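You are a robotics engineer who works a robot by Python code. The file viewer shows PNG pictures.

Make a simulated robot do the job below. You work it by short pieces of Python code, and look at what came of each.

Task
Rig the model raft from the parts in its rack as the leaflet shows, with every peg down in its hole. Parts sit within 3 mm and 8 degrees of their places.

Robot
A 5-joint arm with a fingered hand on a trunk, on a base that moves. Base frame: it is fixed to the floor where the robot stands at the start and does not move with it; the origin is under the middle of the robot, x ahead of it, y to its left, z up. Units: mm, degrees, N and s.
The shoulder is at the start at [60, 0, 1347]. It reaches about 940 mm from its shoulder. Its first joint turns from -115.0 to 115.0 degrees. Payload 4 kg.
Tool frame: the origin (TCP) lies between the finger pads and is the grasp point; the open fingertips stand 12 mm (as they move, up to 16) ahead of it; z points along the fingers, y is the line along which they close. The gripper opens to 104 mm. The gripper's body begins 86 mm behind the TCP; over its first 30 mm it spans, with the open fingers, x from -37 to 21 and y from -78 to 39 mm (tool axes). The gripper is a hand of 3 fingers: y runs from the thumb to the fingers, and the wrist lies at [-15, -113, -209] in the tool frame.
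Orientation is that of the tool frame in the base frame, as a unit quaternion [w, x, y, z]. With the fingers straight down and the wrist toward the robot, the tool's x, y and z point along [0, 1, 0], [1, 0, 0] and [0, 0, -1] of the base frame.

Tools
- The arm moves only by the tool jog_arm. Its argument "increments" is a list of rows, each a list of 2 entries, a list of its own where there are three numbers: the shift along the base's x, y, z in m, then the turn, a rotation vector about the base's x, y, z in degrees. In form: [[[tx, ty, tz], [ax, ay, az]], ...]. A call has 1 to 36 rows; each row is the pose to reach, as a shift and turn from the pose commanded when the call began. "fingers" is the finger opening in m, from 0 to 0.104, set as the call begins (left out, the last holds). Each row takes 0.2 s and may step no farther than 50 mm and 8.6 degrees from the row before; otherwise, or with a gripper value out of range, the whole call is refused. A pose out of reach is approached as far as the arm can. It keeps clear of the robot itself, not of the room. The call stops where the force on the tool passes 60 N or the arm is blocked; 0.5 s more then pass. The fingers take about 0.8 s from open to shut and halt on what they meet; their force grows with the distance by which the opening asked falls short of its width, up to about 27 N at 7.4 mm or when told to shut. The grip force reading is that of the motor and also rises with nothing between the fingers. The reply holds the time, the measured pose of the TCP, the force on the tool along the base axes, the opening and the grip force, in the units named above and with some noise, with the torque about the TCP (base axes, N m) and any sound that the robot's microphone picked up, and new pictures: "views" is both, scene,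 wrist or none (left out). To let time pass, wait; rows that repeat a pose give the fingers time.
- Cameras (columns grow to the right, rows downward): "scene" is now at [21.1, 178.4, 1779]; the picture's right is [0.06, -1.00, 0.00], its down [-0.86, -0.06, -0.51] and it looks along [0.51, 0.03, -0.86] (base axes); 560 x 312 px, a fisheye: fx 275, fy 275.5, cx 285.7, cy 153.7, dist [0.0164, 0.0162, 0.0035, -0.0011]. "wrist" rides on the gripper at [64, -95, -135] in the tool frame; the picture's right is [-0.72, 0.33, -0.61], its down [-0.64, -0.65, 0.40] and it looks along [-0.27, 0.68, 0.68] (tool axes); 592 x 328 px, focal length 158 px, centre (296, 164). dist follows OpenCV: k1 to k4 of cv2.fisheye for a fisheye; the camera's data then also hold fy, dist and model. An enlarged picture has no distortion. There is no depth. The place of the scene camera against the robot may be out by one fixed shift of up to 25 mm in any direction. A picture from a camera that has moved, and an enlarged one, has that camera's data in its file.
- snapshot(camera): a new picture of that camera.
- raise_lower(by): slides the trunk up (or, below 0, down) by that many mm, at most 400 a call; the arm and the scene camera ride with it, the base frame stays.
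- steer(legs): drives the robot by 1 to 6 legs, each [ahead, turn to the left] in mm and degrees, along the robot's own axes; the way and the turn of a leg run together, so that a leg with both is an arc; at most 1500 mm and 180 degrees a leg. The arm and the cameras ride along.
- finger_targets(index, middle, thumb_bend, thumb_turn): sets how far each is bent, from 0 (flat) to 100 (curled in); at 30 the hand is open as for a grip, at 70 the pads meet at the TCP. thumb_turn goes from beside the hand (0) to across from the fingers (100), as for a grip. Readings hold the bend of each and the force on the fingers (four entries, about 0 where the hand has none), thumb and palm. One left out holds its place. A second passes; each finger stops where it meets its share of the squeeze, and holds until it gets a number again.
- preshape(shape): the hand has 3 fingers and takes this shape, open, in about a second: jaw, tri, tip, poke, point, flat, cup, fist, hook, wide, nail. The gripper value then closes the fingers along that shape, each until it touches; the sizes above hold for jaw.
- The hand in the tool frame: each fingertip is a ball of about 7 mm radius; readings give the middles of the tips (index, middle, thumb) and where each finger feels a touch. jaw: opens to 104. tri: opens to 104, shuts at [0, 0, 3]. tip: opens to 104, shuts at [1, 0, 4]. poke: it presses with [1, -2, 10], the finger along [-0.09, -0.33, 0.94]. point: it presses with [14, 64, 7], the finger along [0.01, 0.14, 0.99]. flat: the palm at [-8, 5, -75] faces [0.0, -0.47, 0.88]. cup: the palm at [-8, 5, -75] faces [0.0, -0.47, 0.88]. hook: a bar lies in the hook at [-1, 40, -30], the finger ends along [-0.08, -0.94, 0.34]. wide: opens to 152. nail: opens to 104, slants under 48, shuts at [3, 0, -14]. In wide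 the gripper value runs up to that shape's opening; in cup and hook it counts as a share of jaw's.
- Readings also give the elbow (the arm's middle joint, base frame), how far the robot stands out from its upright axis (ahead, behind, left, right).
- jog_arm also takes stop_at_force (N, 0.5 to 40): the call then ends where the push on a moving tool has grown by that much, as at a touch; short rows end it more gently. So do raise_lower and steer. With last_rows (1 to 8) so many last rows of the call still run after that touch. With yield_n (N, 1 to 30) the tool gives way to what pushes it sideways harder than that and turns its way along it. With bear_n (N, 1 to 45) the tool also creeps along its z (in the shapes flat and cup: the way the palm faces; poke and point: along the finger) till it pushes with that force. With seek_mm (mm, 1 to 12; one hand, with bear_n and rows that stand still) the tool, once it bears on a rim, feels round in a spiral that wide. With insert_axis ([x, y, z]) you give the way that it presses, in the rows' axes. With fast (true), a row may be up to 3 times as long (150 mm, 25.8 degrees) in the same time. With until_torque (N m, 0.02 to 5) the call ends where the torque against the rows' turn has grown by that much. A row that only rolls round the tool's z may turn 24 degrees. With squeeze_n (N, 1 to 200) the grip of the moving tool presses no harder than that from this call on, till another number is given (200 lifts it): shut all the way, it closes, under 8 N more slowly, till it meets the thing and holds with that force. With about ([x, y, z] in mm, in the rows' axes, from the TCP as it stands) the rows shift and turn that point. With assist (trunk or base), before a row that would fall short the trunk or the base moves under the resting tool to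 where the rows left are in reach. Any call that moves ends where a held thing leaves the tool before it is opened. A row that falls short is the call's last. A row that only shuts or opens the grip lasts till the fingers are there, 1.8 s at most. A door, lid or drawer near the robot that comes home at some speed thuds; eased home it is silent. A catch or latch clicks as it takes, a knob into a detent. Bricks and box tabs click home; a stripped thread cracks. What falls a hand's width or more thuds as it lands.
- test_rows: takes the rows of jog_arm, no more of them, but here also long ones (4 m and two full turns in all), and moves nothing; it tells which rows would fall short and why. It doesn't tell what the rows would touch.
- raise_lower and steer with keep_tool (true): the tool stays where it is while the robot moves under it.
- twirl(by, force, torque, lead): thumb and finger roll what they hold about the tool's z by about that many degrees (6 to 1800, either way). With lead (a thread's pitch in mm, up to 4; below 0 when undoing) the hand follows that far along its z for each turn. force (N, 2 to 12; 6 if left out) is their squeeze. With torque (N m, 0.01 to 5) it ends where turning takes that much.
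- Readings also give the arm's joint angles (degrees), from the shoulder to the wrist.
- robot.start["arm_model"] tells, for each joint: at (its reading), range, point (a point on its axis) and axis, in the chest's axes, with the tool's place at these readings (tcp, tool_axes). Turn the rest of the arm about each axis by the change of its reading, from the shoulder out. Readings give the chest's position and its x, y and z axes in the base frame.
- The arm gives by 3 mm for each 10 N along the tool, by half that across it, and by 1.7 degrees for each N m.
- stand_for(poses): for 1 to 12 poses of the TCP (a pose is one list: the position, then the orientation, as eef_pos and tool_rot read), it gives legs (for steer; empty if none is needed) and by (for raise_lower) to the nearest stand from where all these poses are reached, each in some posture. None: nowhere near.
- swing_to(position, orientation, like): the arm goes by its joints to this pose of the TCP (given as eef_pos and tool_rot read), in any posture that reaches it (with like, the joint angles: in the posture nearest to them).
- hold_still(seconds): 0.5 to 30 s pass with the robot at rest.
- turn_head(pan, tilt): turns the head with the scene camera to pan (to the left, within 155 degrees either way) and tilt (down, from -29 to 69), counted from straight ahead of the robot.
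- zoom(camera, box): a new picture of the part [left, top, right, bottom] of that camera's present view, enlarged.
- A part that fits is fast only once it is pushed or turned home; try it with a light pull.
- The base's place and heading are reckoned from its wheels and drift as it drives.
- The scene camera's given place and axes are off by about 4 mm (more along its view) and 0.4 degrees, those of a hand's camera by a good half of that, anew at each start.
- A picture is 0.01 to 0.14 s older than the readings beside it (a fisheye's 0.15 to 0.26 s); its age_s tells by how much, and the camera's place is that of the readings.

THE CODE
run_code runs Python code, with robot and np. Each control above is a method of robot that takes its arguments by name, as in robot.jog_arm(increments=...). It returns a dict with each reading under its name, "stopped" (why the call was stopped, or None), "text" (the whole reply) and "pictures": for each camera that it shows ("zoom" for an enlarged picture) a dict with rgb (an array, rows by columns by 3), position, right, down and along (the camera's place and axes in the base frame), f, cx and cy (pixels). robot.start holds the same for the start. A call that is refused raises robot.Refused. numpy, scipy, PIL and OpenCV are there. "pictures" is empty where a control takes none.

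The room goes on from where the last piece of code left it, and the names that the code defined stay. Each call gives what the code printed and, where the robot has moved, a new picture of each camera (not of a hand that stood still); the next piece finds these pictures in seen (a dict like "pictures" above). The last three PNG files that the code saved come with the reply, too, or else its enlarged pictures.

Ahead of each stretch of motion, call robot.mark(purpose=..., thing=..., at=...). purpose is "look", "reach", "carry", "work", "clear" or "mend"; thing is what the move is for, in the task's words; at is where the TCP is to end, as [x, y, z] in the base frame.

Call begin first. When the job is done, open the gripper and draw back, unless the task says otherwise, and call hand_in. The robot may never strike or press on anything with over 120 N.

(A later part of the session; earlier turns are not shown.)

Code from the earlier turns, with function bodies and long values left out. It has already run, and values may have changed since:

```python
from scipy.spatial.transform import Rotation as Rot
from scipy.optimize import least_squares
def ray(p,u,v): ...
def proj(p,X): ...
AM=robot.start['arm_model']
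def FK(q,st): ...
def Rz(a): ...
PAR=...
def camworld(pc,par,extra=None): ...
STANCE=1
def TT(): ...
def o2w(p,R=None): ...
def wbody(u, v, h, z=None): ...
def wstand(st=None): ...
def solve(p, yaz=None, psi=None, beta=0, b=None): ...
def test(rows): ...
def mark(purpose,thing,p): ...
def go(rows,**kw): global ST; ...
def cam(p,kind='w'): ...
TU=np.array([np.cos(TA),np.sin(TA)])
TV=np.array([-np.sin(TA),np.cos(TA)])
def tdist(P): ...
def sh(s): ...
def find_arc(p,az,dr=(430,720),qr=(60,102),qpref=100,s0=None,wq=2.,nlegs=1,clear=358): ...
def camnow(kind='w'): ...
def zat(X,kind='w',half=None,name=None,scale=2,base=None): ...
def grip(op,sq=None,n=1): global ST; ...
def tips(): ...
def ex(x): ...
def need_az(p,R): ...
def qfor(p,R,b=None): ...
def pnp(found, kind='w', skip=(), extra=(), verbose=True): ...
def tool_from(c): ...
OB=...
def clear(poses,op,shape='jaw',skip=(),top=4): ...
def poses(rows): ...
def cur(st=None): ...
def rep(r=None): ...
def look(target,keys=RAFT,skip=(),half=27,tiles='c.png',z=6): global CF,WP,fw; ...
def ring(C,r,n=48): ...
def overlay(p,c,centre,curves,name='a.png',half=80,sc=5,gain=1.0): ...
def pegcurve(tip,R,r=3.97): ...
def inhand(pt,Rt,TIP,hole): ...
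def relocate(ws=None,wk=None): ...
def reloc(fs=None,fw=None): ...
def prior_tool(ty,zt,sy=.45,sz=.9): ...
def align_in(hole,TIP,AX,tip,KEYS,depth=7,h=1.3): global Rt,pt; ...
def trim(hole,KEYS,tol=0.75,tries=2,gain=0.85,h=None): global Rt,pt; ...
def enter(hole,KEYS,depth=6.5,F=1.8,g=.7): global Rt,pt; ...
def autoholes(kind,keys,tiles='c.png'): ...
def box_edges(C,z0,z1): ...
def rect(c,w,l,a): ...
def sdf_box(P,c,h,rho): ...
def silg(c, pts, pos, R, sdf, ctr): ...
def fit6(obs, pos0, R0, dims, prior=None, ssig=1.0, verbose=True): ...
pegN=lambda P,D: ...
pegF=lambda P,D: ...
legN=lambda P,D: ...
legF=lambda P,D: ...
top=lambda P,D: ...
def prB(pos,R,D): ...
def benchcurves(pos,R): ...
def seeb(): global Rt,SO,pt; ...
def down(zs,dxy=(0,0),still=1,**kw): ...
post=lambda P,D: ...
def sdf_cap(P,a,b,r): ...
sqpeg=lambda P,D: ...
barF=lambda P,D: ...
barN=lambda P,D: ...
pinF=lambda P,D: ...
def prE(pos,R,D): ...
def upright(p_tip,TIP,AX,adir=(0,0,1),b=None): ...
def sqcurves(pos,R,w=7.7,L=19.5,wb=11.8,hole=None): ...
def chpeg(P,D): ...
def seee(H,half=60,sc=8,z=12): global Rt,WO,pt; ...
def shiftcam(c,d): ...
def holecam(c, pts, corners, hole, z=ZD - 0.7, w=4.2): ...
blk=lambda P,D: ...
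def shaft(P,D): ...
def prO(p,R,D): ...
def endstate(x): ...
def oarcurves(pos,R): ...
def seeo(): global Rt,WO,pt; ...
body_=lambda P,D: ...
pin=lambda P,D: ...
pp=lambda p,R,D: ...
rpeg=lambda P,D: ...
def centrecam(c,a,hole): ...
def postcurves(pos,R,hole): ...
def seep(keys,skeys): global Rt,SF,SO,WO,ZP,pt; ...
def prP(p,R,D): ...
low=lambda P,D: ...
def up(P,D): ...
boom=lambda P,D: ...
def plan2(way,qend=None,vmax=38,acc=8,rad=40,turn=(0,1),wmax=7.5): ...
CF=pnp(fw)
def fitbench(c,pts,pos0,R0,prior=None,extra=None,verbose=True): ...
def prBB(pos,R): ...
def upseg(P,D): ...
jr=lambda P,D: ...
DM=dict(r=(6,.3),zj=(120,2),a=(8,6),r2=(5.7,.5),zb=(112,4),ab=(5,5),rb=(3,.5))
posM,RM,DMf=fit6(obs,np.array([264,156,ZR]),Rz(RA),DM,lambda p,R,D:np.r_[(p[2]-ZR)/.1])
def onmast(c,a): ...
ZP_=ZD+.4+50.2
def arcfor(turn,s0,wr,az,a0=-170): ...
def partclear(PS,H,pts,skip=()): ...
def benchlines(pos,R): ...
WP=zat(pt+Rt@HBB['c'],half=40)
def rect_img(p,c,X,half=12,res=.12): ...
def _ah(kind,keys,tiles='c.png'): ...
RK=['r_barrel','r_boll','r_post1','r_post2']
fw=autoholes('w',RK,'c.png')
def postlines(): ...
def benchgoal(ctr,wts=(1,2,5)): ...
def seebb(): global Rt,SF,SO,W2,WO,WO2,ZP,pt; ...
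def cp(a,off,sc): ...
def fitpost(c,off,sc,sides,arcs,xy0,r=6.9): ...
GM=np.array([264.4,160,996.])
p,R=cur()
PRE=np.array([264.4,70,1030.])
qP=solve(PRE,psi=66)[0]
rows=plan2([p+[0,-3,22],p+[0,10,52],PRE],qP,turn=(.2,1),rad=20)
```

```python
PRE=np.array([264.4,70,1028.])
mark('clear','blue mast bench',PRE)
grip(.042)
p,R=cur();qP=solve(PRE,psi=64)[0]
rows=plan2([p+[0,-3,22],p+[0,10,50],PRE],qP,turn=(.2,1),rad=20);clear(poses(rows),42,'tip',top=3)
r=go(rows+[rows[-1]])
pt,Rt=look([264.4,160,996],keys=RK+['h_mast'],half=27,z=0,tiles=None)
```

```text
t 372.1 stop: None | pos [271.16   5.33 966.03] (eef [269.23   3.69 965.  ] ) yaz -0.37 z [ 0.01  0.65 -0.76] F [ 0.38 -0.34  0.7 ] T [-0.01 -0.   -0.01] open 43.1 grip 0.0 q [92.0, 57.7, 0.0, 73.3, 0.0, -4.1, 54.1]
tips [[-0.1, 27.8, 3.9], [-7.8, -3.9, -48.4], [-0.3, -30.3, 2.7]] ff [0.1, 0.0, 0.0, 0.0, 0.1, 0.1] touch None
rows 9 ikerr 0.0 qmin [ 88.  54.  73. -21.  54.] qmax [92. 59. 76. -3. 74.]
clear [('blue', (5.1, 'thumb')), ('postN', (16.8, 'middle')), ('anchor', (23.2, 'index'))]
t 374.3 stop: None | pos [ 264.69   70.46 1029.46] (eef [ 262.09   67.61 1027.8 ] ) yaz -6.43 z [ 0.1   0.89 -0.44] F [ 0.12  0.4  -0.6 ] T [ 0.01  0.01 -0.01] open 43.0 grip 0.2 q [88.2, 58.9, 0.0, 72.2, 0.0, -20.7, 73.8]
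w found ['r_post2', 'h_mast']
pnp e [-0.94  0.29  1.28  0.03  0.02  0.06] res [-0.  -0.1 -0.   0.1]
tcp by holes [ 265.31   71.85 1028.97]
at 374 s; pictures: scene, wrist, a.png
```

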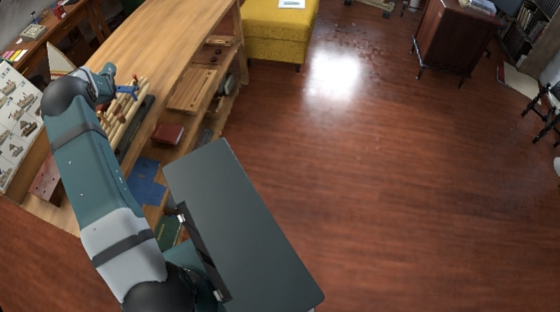

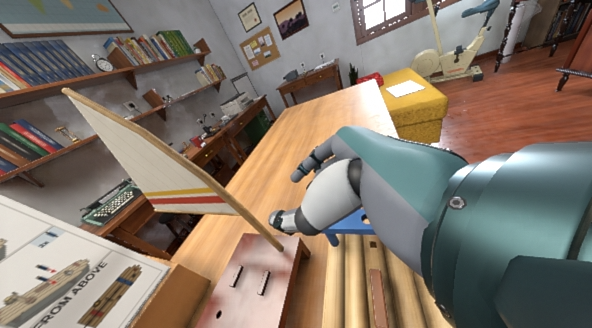

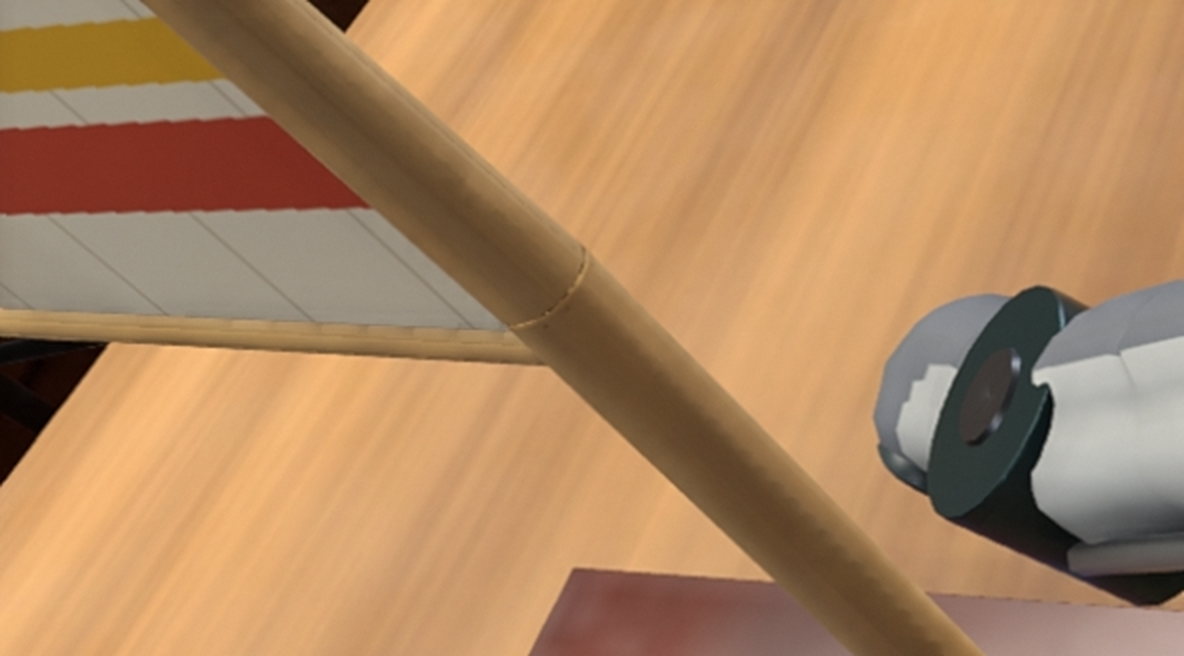

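```python
fs=autoholes('s',['h_mast'],None)
if fs: SF=pnp(fs,'s')
ZP=zat([270,-10,ZP_+0],'s',half=24)
SO=overlay(ZP,SF(ZP),[270,-10,ZP_],benchlines(np.array([270,0,970.5]),np.eye(3))+postlines(),half=150,sc=3,name='b.png',gain=1.3)
RMa=Rot.from_rotvec([-2.64,0,0],degrees=True).as_matrix()@Rz(-1.75)
def mastlines(pos,R):
    L=[(pos+ring([0,0,z],5.9,20)@R.T,(0,255,0)) for z in (0,30,60,90,121)]
    L.append((pos+np.array([[0,y,110+y*np.tan(np.radians(DM.get('ab',10)))] for y in range(0,250,10)])@R.T,(255,0,255)))
    return L
print(DM)
Wb=zat(posM+[0,0,20],half=27);overlay(Wb,CF(Wb),posM+[0,0,20],mastlines(posM,RMa),half=160,sc=3,name='c.png',gain=1.1)
overlay(WP,CF(WP),[264.4,160,996],mastlines(posM,RMa),half=160,sc=3,name='a.png',gain=1.1)
```

```text
s found ['h_mast']
pnp e [ 0.61  0.13  0.43 -0.01  0.05  0.  ] res [0.1 0. ]
{'r': (6, 0.3), 'zj': (120, 2), 'a': (8, 6), 'r2': (5.7, 0.5), 'zb': (112, 4), 'ab': (5, 5), 'rb': (3, 0.5)}
Traceback (most recent call last):
  File "code210", line 11, in <module>
    Wb=zat(posM+[0,0,20],half=27);overlay(Wb,CF(Wb),posM+[0,0,20],mastlines(posM,RMa),half=160,sc=3,name='c.png',gain=1.1)
                                                                  ~~~~~~~~~^^^^^^^^^^
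  File "code210", line 8, in mastlines
    L.append((pos+np.array([[0,y,110+y*np.tan(np.radians(DM.get('ab',10)))] for y in range(0,250,10)])@R.T,(255,0,255)))
                  ~~~~~~~~^^^^^^^^^^^^^^^^^^^^^^^^^^^^^^^^^^^^^^^^^^^^^^^^^^^^^^^^^^^^^^^^^^^^^^^^^^^^
ValueError: setting an array element with a sequence. The requested array has an inhomogeneous shape after 2 dimensions. The detected shape was (25, 3) + inhomogeneous part.
at 374 s; pictures: b.png
```

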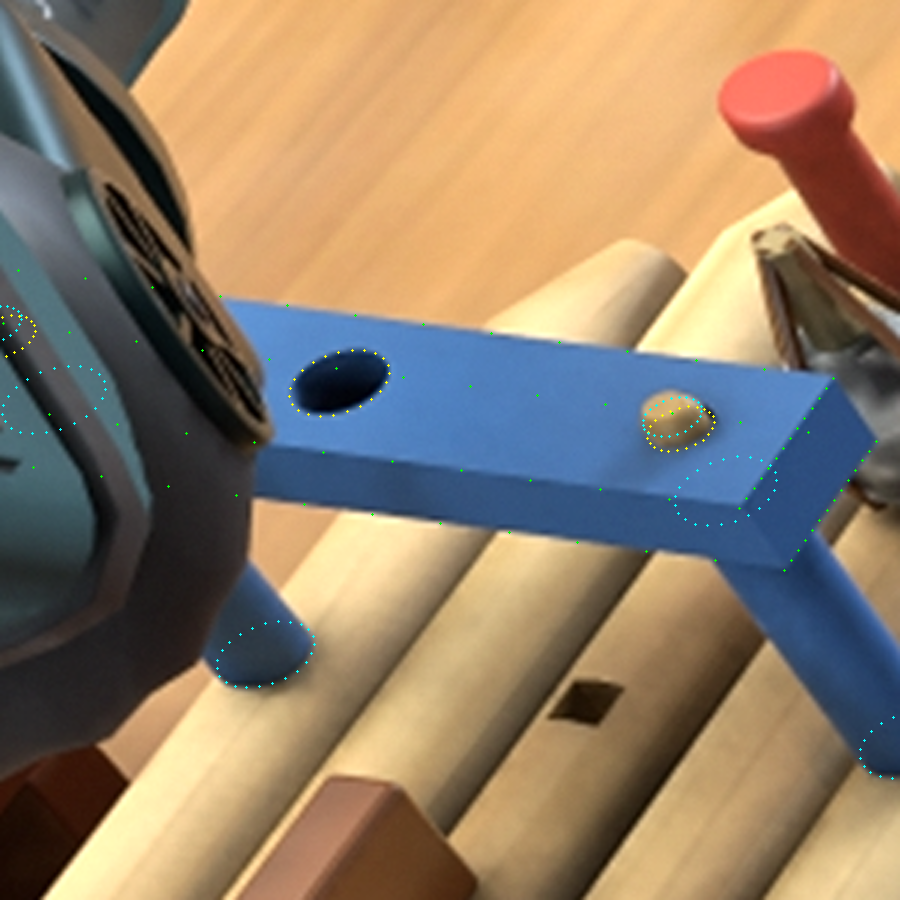

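```python
def mastlines(pos,R):
    L=[(pos+ring([0,0,z],5.9,20)@R.T,(0,255,0)) for z in (0,30,60,90,121)]
    L.append((pos+np.array([[0,y,113+y*np.tan(np.radians(9))] for y in range(0,250,10)])@R.T,(255,0,255)))
    return L
Wb=zat(posM+[0,0,20],half=27);WOb=overlay(Wb,CF(Wb),posM+[0,0,20],mastlines(posM,RMa),half=160,sc=3,name='c.png',gain=1.1)
WO=overlay(WP,CF(WP),[264.4,160,996],mastlines(posM,RMa),half=160,sc=3,name='a.png',gain=1.1)
print(WOb,WO,wstand(),sh(wstand()))
GM=np.array([264.4,157.3,995.5]);qM,RG,yz,_=solve(GM,psi=68);print(qM,yz)
HM=dict(c=RG.T@(posM-GM),R=RG.T@RMa);print(HM)
Rp=HM['R'].T;Rp=Rz(90)@Rp;pp=np.array([270,0,908.7])-Rp@HM['c'];az,wr=need_az(pp,Rp);print(pp,az,wr)
for qp,qr in ((90,(60,102)),(70,(20,102)),(0,(-100,100))):
    for nl in (1,2):
        try: find_arc(wr,az,dr=(330,560),qr=qr,qpref=qp,nlegs=nl,clear=372)
        except Exception as e: print(qp,nl,'none')
```

```text
(138, 8) (137, 6) [-265.09 -573.06  131.91] [-305.17 -528.41]
[ 84.09  77.3    0.    43.15   0.   -13.06  76.34] -3.0470673617564525
{'c': array([-103.92,   -0.02,   39.41]), 'R': array([[ 0.01,  0.33,  0.94],
       [ 1.  , -0.02, -0.  ],
       [ 0.02,  0.94, -0.33]])}
[ 272.74    0.23 1019.81] 140.12182416747822 [ 472.49 -117.7  1075.27]
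90 1 none
90 2 none
70 1 none
70 2 none
0 1 none
legs [[-1291.4, 101.1], [-98.1, -86.9]] end [ 952.02 -510.24  146.07] az,d,q1 [140.12 560.     5.95] clear 372.0
at 374 s; pictures: c.png, a.png
```

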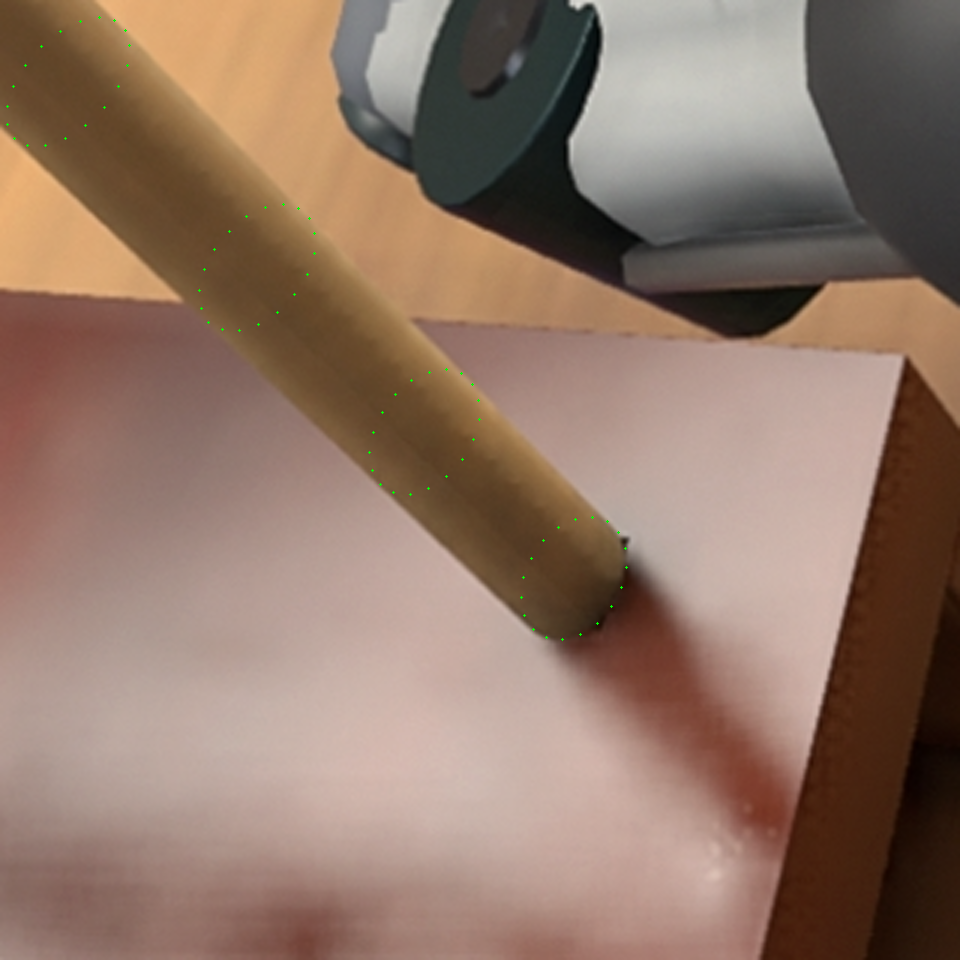

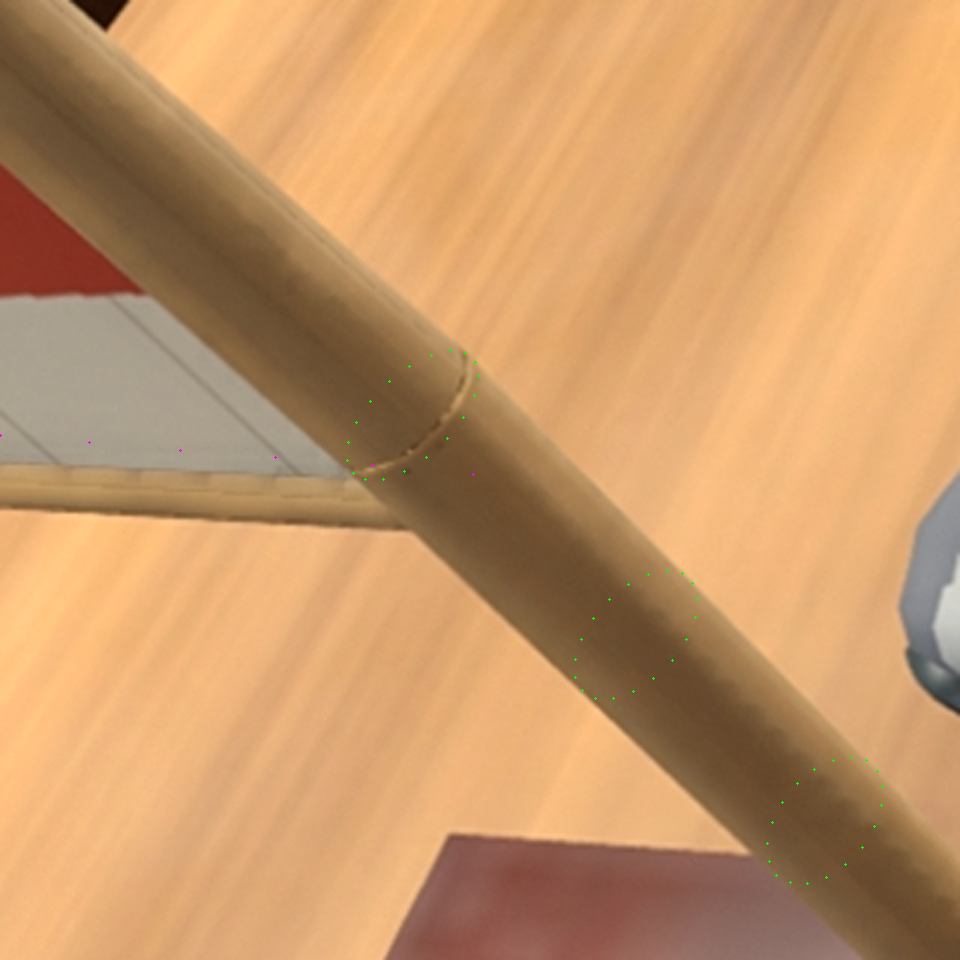

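```python
print(AM['point'],AM['range'] if 'range' in AM else '',TU,TV)
c=cam(camnow('s'),'s');s=wstand();print('cam',c['position'],Rz(-s[2])@(np.array(c['position'])-np.r_[s[:2],0]))
from scipy.optimize import brentq
def standfor(h,wr,az,cl=372):
    e=np.array([np.cos(np.radians(az)),np.sin(np.radians(az))]);hh=np.array([np.cos(np.radians(h)),np.sin(np.radians(h))])
    d=brentq(lambda d:tdist(wr[:2]-d*e-60*hh)[0]-cl,200,1200);return np.r_[wr[:2]-d*e-60*hh,h],d
for h in (233,215,200,180,160,140,90,50):
    s,d=standfor(h,wr,az);out=[]
    for dz in (0,90,125):
        q,er=qfor(pp+[0,0,dz],Rp,wbody(*s));out.append((q[[0,1,3,5,6]].round().tolist(),round(float(np.linalg.norm(o2w(*FK(q,wbody(*s)))[0]-pp-[0,0,dz])),1)))
    print(s.round(),round(d),out)
```

```text
[[60.0, -0.2, -99.9], [60.0, -0.2, 0.1], [130.7, 51.8, 51.7], [310.9, 184.4, 139.8], [299.0, 175.7, 21.3], [216.0, 114.7, -196.8], [267.4, 152.5, -225.7]] [[-112.0, 112.0], [-18.0, 155.0], [0.0, 0.0], [2.0, 147.0], [0.0, 0.0], [-115.0, 115.0], [-172.0, 172.0]] [ 1.   -0.04] [0.04 1.  ]
cam [-274.05 -713.49 1579.42] [ -98.52  100.48 1579.42]
[1028. -504.  233.] 677 [([93.0, 80.0, 36.0, -10.0, 78.0], 0.0), ([93.0, 70.0, 41.0, -5.0, 78.0], 0.0), ([93.0, 67.0, 40.0, -2.0, 78.0], 0.0)]
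[1025. -504.  215.] 656 [([75.0, 73.0, 49.0, -17.0, 78.0], 0.0), ([75.0, 63.0, 53.0, -11.0, 78.0], 0.0), ([75.0, 61.0, 52.0, -7.0, 78.0], 0.0)]
[1015. -503.  200.] 633 [([60.0, 68.0, 59.0, -22.0, 78.0], 0.0), ([60.0, 59.0, 62.0, -15.0, 78.0], 0.0), ([60.0, 56.0, 62.0, -12.0, 78.0], 0.0)]
[ 993. -502.  180.] 600 [([40.0, 62.0, 71.0, -28.0, 78.0], 0.0), ([40.0, 53.0, 74.0, -21.0, 78.0], 0.0), ([40.0, 49.0, 74.0, -18.0, 78.0], 0.0)]
[ 963. -501.  160.] 566 [([20.0, 58.0, 82.0, -34.0, 78.0], 0.0), ([20.0, 47.0, 84.0, -26.0, 78.0], 0.0), ([20.0, 44.0, 84.0, -22.0, 78.0], 0.0)]
[ 930. -500.  140.] 536 [([-0.0, 54.0, 90.0, -38.0, 78.0], 0.0), ([-0.0, 43.0, 92.0, -30.0, 78.0], 0.0), ([-0.0, 40.0, 92.0, -26.0, 78.0], 0.0)]
[ 854. -497.   90.] 498 [([-50.0, 50.0, 99.0, -44.0, 78.0], 0.0), ([-50.0, 38.0, 101.0, -34.0, 78.0], 0.0), ([-50.0, 35.0, 101.0, -30.0, 78.0], 0.0)]
[ 832. -496.   50.] 518 [([-90.0, 52.0, 94.0, -41.0, 78.0], 0.0), ([-90.0, 41.0, 96.0, -32.0, 78.0], 0.0), ([-90.0, 37.0, 96.0, -28.0, 78.0], 0.0)]
at 374 s; pictures: none, as the robot has not moved
```

```python
GM=np.array([264.3,157.0,995.0]);qM,RG,yz,_=solve(GM,psi=68)
mark('reach','mast with sail',GM)
ST=robot.preshape(shape='tri');rep()
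e=pt-cur()[0];e=np.clip(e,-1.5,1.5)*.7;print('e',e)
rows=plan2([GM-RG[:,2]*35-e,GM-e],qM,turn=(0,.8),rad=25,vmax=26,acc=7);clear(poses(rows),40,'jaw',top=4)
r=go(rows+[rows[-1]]*2,fingers=.040);tips()
pt,Rt=look([264.4,160,996],keys=RK+['h_mast'],half=27,z=0,tiles=None)
WO=overlay(WP,CF(WP),[264.4,160,996],mastlines(posM,RMa),half=160,sc=3,name='a.png',gain=1.1)
Wb=zat(posM+[0,0,20],half=27);WOb=overlay(Wb,CF(Wb),posM+[0,0,20],mastlines(posM,RMa),half=160,sc=3,name='c.png',gain=1.1)
ZP=zat(posM+[0,0,60],'s',half=26);SO=overlay(ZP,SF(ZP),posM+[0,0,60],mastlines(posM,RMa),half=150,sc=3,name='b.png',gain=1.3)
print(WO,WOb,SO)
```

```text
t 375.2 stop: None | pos [ 264.58   70.1  1029.53] (eef [ 261.89   67.26 1027.9 ] ) yaz -6.42 z [ 0.1   0.89 -0.44] F [-0.04  0.14 -0.2 ] T [ 0.02 -0.   -0.01] open 93.7 grip 0.1 q [88.2, 58.9, 0.0, 72.3, 0.0, -20.8, 73.7]
e [ 0.51  1.05 -0.39]
rows 7 ikerr 0.0 qmin [ 84.  60.  45. -20.  74.] qmax [ 88.  76.  71. -14.  76.]
clear [('mast', (12.3, 'index')), ('esp', (13.3, 'wrist')), ('postF', (26.6, 'palm')), ('blue', (27.8, 'palm'))]
t 378.1 stop: None | pos [263.   155.31 995.18] (eef [261.86 154.25 992.8 ] ) yaz -3.13 z [ 0.05  0.93 -0.38] F [ 0.74 -0.32  0.8 ] T [-0.01  0.04  0.  ] open 40.1 grip 0.0 q [84.1, 76.4, 0.0, 45.3, 0.0, -14.2, 76.3]
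  * mean force: [-0.17, -0.15, -0.18]
   tips [[9.1, 27.2, 4.4], [-8.3, 27.1, 3.2], [-0.9, -27.0, 3.9]] ff [0.1, 0.0, 0.0, 0.1, 0.1, 0.0] touch None
w found ['r_post2']
pnp e [ 0.03 -0.75  0.76  0.02  0.    0.  ] res [ 0. -0.]
tcp by holes [264.08 155.53 995.38]
(137, 8) (135, 6) (149, 145)
at 378 s; pictures: scene, wrist, a.png, c.png, b.png
```

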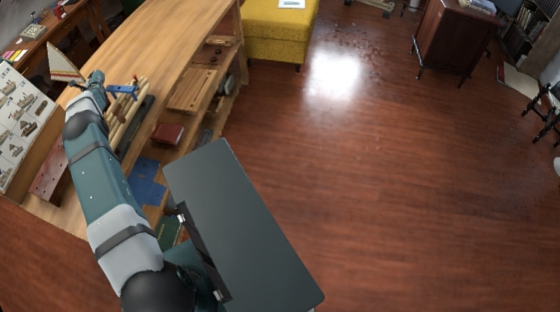

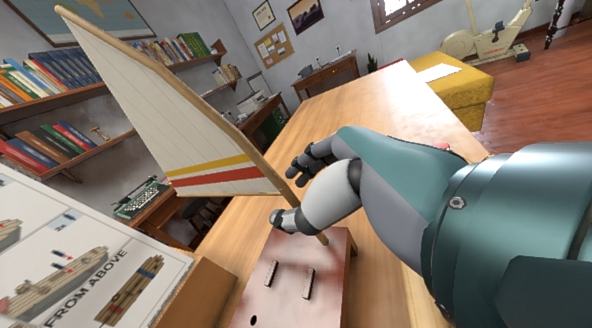

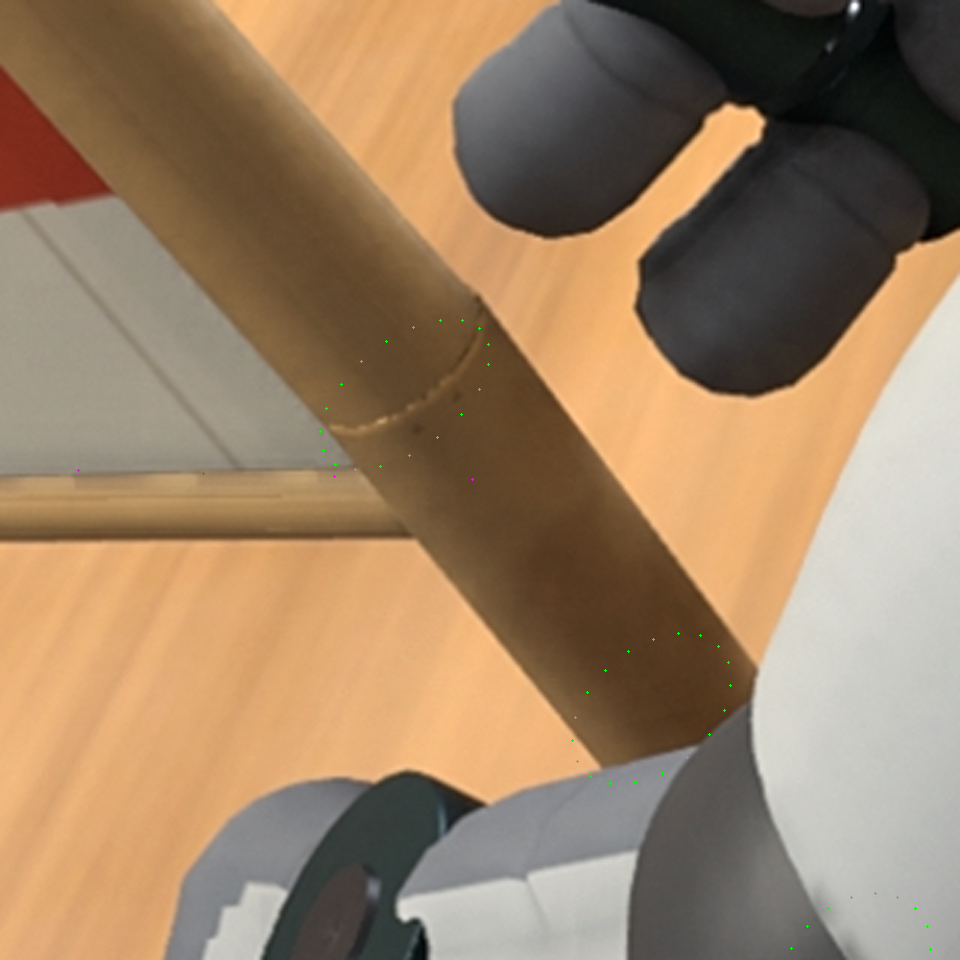

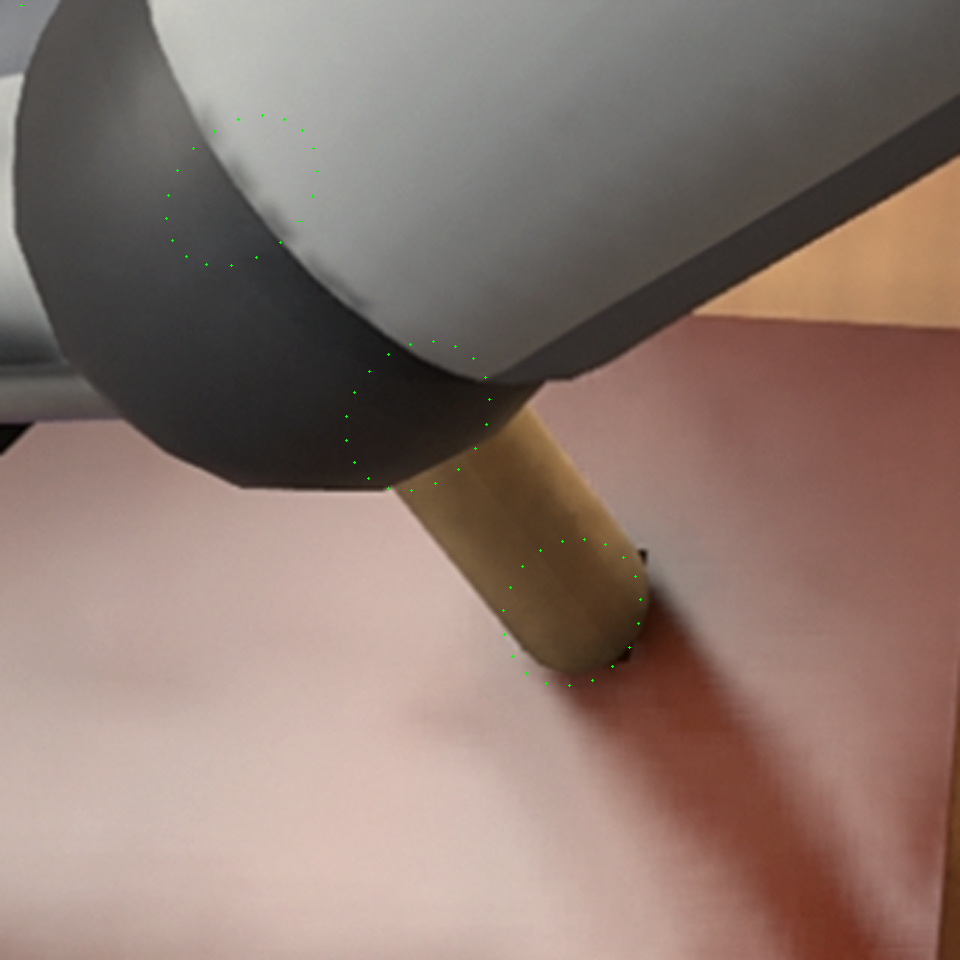

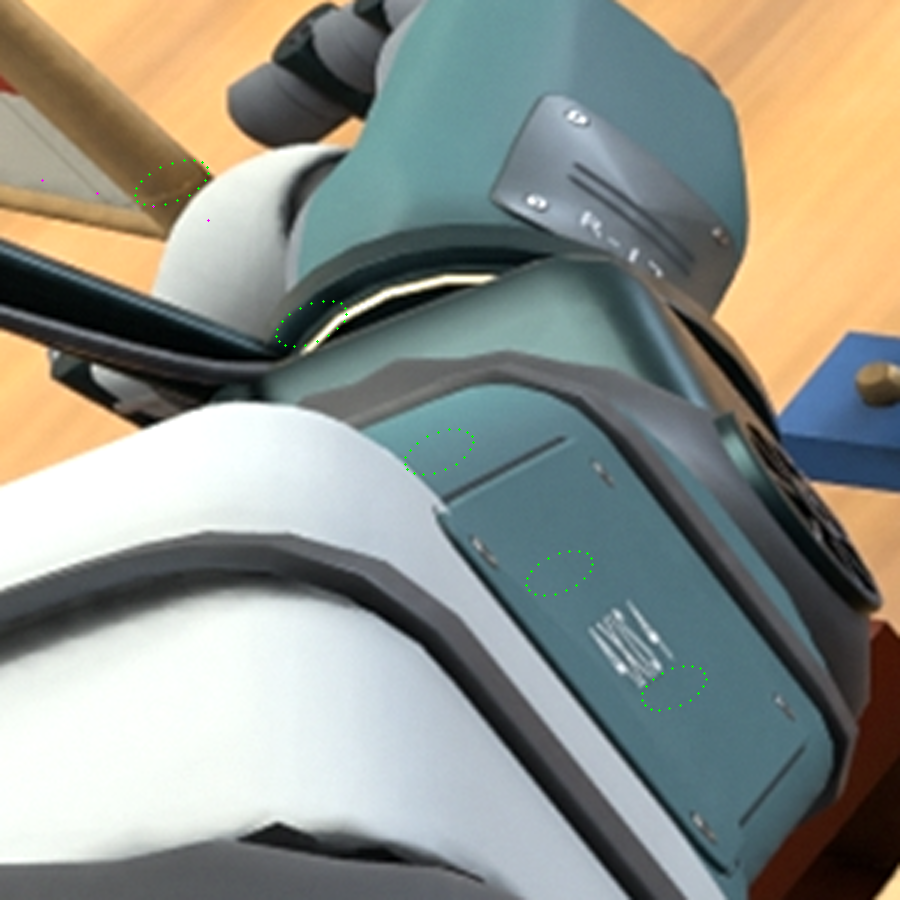

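```python
def raydist(c,a,P0,ax):
    O,d=ray(c,*a);n=np.cross(d,ax);n/=np.linalg.norm(n);return abs((P0-O)@n)
def ringdist(c,a,ctr,ax,r):
    O,d=ray(c,*a);R_=Rot.align_vectors([ax],[[0,0,1]])[0].as_matrix();Q=ctr+ring([0,0,0],r,360)@R_.T;V=Q-O;return np.linalg.norm(V-np.outer(V@d,d)/(d@d),axis=1).min()
sidesA=[(352,465),(420,542),(600,765),(500,325),(620,490),(755,665)];jointA=[(345,430),(400,415),(450,378),(478,335)]
sidesB=[(397,488),(520,645),(530,412),(640,565)];baseB=[(555,670),(590,672),(625,650),(648,605)]
cA,cB=CF(WP),CF(Wb)
def f(x):
    a,b=shiftcam(cA,x[:3]),shiftcam(cB,x[:3]);ax=RMa[:,2];r=5.9+x[3]
    o=[raydist(a,cp(s,WO,3),posM,ax)-r for s in sidesA]+[raydist(b,cp(s,WOb,3),posM,ax)-r for s in sidesB]
    o+=[ringdist(a,cp(s,WO,3),posM+ax*(121.5+x[4]),ax,r) for s in jointA]+[ringdist(b,cp(s,WOb,3),posM,ax,r) for s in baseB]
    k,z,aa=fw[0]
    return np.r_[np.array(o)/.15,(proj(shiftcam(CF(z),x[:3]),PAR[k])[0]-aa)/z['f']*950/1.5,x[3]/.1,x[4]/.5,x[:3]/2]
s=least_squares(f,[.5,.5,-.5,0,0]);print(s.x,s.fun.round(1),np.sqrt(np.diag(np.linalg.inv(s.jac.T@s.jac))))
p2=pt+s.x[:3];print('tcp',p2)
T=np.array(ST['fingertips']);print('tips in mast frame',(p2+T@Rt.T-posM)@RMa)
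```

```text
[ 0.01  1.41 -2.08 -0.07  0.66] [ 1.6 -0.1  0.1  0.5 -0.5  1.  -1.7 -0.1 -0.1 -1.9  0.1  0.4  0.2  0.1  0.7  0.3  0.1  0.5 -0.6 -0.1 -0.7  1.3  0.   0.7 -1. ] [0.18 0.18 0.39 0.04 0.26]
tcp [264.09 156.94 993.3 ]
tips in mast frame [[ 27.29   3.52 115.97]
 [ 27.01  -3.42  99.98]
 [-26.99   1.02 106.77]]
at 378 s; pictures: none, as the robot has not moved
```

```python
grip(0.0,sq=18,n=1)
pt,Rt=look([264.4,160,996],keys=RK+['h_mast'],half=27,z=0,tiles=None)
WO=overlay(WP,CF(WP),[264.4,160,996],mastlines(posM,RMa),half=160,sc=3,name='a.png',gain=1.1)
Wb=zat(posM+[0,0,20],half=27);WOb=overlay(Wb,CF(Wb),posM+[0,0,20],mastlines(posM,RMa),half=160,sc=3,name='c.png',gain=1.1)
print(WO,WOb)
```

```text
t 380.1 stop: None | pos [263.3  155.11 995.09] (eef [262.07 154.02 992.7 ] ) yaz -3.14 z [ 0.05  0.93 -0.38] F [ 0.68  0.18 -0.1 ] T [-0.03 -0.04 -0.04] open 6.3 grip 17.7 q [84.2, 76.4, 0.0, 45.3, 0.0, -14.2, 76.3]
tips [[8.2, 6.9, 5.2], [-9.2, 8.1, 2.9], [-0.5, -12.9, 2.8]] ff [8.2, 8.5, 0.0, 0.1, 16.1, 0.0] touch [[8.0, 3.1, 2.0], [-8.9, 3.7, 4.6], [0.3, -8.1, 2.8]]
w found ['r_post2']
pnp e [ 0.06 -0.65  0.67  0.02  0.    0.  ] res [ 0. -0.]
tcp by holes [264.26 155.27 995.23]
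(136, 8) (133, 7)
at 380 s; pictures: scene, wrist, a.png, c.png
```

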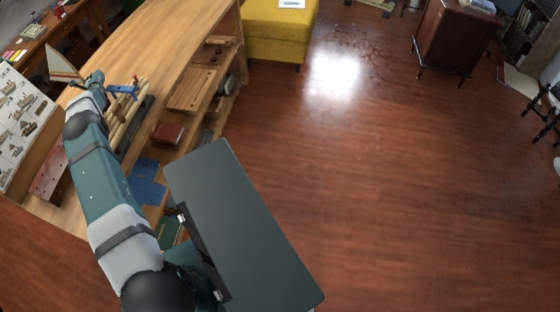

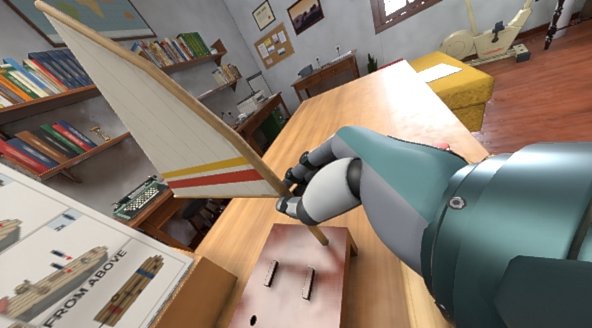

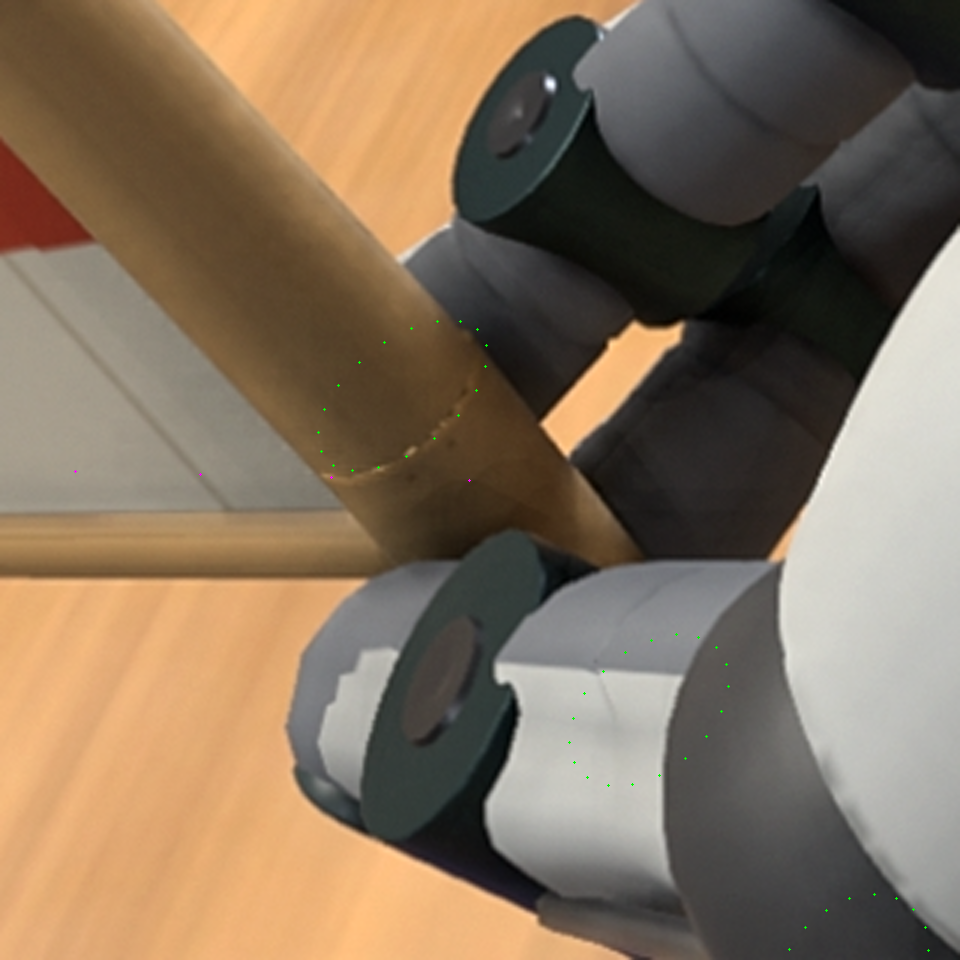

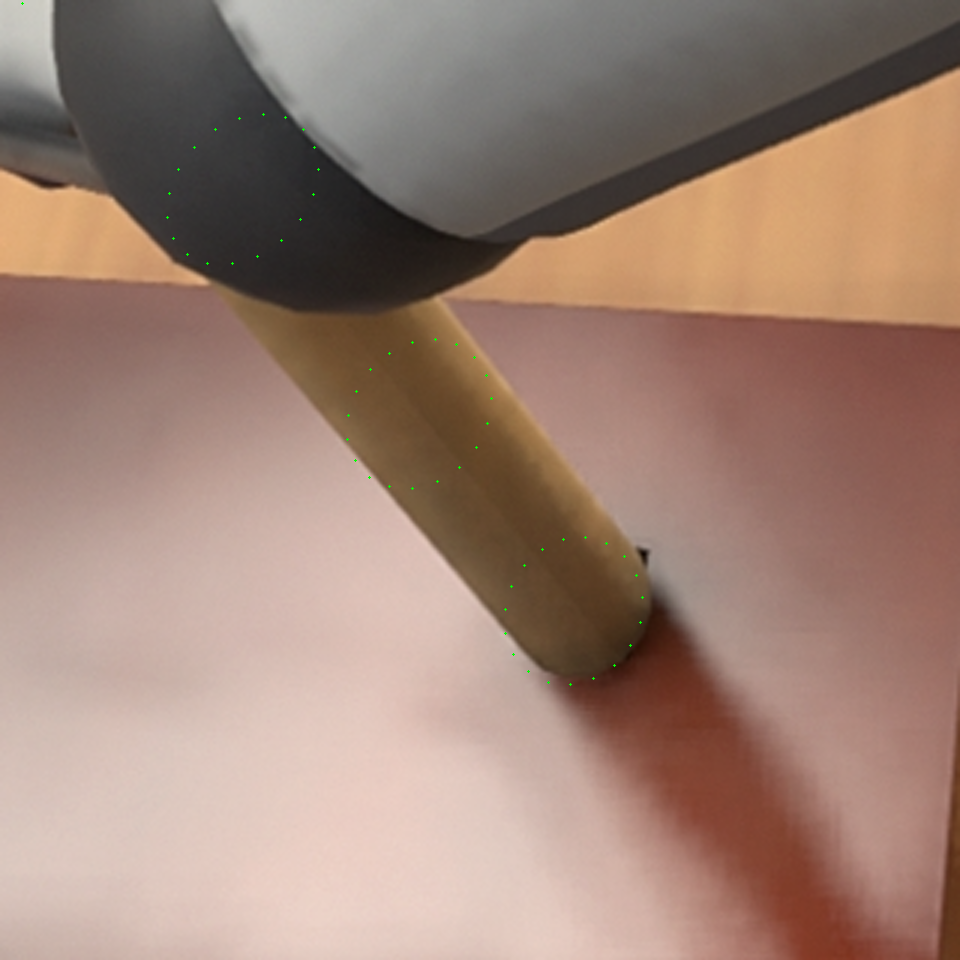

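```python
p,R=cur()
mark('carry','mast with sail',[272.7,0.2,1019.8])
A=TT()[0];dirn=np.array([-.01,.03,1.])
rows=[[[float(x) for x in A.T@(dirn*z)/1000],[0,0,0]] for z in (3,8,14,20,26,32)]
r=go(rows+[rows[-1]],stop_at_force=5);tips()
pt,Rt=look([264.4,160,996+32],keys=RK+['h_mast'],half=27,z=0,tiles=None)
up=np.array([0,1,32.])
WO=overlay(WP,CF(WP),np.array([264.4,160,996])+up,mastlines(posM+up,RMa),half=160,sc=3,name='a.png',gain=1.1)
Wb=zat(posM+up+[0,0,0],half=27);WOb=overlay(Wb,CF(Wb),posM+up,mastlines(posM+up,RMa),half=160,sc=3,name='c.png',gain=1.1)
print(WO,WOb)
```

```text
t 382.0 stop: None | pos [ 264.58  156.88 1027.78] (eef [ 263.24  156.23 1025.6 ] ) yaz -3.07 z [ 0.05  0.92 -0.38] F [ 0.22 -0.01 -0.4 ] T [-0.04 -0.03 -0.05] open 5.7 grip 18.3 q [84.1, 72.8, 0.0, 46.6, 0.0, -11.9, 76.3]
  * touch: [[8.0, 3.3, 2.0], [-9.5, 4.0, 4.1], [-0.1, -7.8, 2.2]]
   tips [[8.9, 7.4, 3.8], [-9.2, 8.1, 2.9], [-0.5, -12.9, 2.8]] ff [9.0, 8.1, 0.0, 0.0, 16.3, 0.1] touch [[8.0, 3.3, 2.0], [-9.5, 4.0, 4.1], [-0.1, -7.8, 2.2]]
w found []
Traceback (most recent call last):
  File "code216", line 6, in <module>
    pt,Rt=look([264.4,160,996+32],keys=RK+['h_mast'],half=27,z=0,tiles=None)
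          ~~~~^^^^^^^^^^^^^^^^^^^^^^^^^^^^^^^^^^^^^^^^^^^^^^^^^^^^^^^^^^^^^^
  File "code54", line 13, in look
    fw=autoholes('w',[k for k in keys if k not in skip],tiles);CF=pnp(fw);WP=zat(np.array(target)+[0,0,z],half=half,name='a.png')
                                                                  ~~~^^^^
  File "code43", line 9, in pnp
    s=least_squares(f,np.zeros(6),loss='soft_l1',f_scale=2)
  File "code43", line 8, in f
    def f(e): return np.r_[np.concatenate([(proj(mk(z,e),PAR[k] if isinstance(k,str) else k)[0]-a)/z['f']*950/0.8 for k,z,a in found]),e/[2.5,2.5,2.5,.15,.15,.15]]
                           ~~~~~~~~~~~~~~^^^^^^^^^^^^^^^^^^^^^^^^^^^^^^^^^^^^^^^^^^^^^^^^^^^^^^^^^^^^^^^^^^^^^^^^^^^^^^^^^^^^^^^^^^^^^
ValueError: need at least one array to concatenate
at 382 s; pictures: scene, wrist, 1910_zoom.png
```

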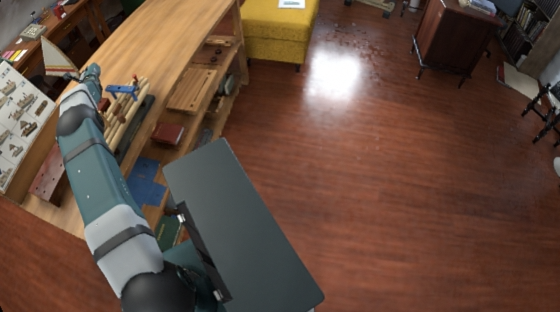

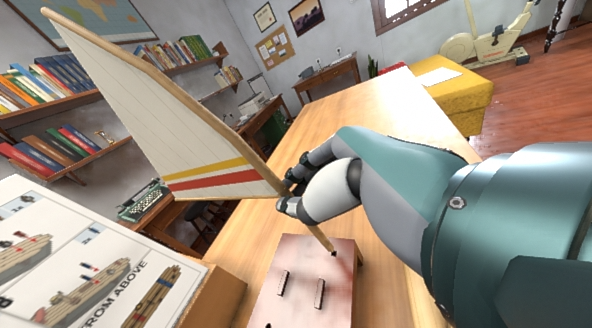

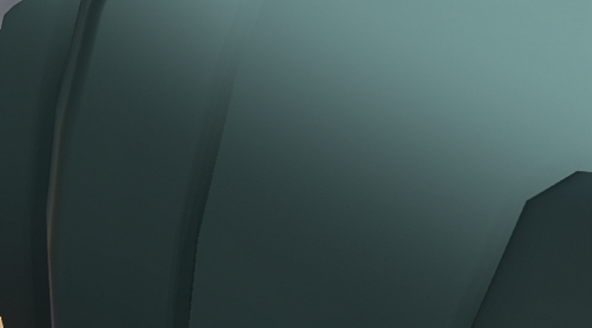

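```python
def CF0(p): return camworld(dict(p=p,kind='w',stance=STANCE,head=ST['robot x, y, heading'][2]),PAR,np.zeros(6))
CF=CF0
up=np.array([0,1,32.]);WP=zat(np.array([264.4,160,996])+up,half=27);pt,Rt=tool_from(CF(WP));print(pt)
WO=overlay(WP,CF(WP),np.array([264.4,160,996])+up,[],half=160,sc=3,name='a.png',gain=1.1)
Wb=zat(posM+up+[0,0,0],half=27);WOb=overlay(Wb,CF(Wb),posM+up,[],half=160,sc=3,name='c.png',gain=1.1)
ZP=zat(np.array([264.4,200,1040]),'s',half=26);SO=overlay(ZP,SF(ZP),np.array([264.4,200,1040]),[],half=150,sc=3,name='b.png',gain=1.3)
print(WO,WOb,SO)
```

```text
[ 264.58  156.88 1027.78]
(133, 2) (135, 3) (153, 145)
at 382 s; pictures: a.png, c.png, b.png
```

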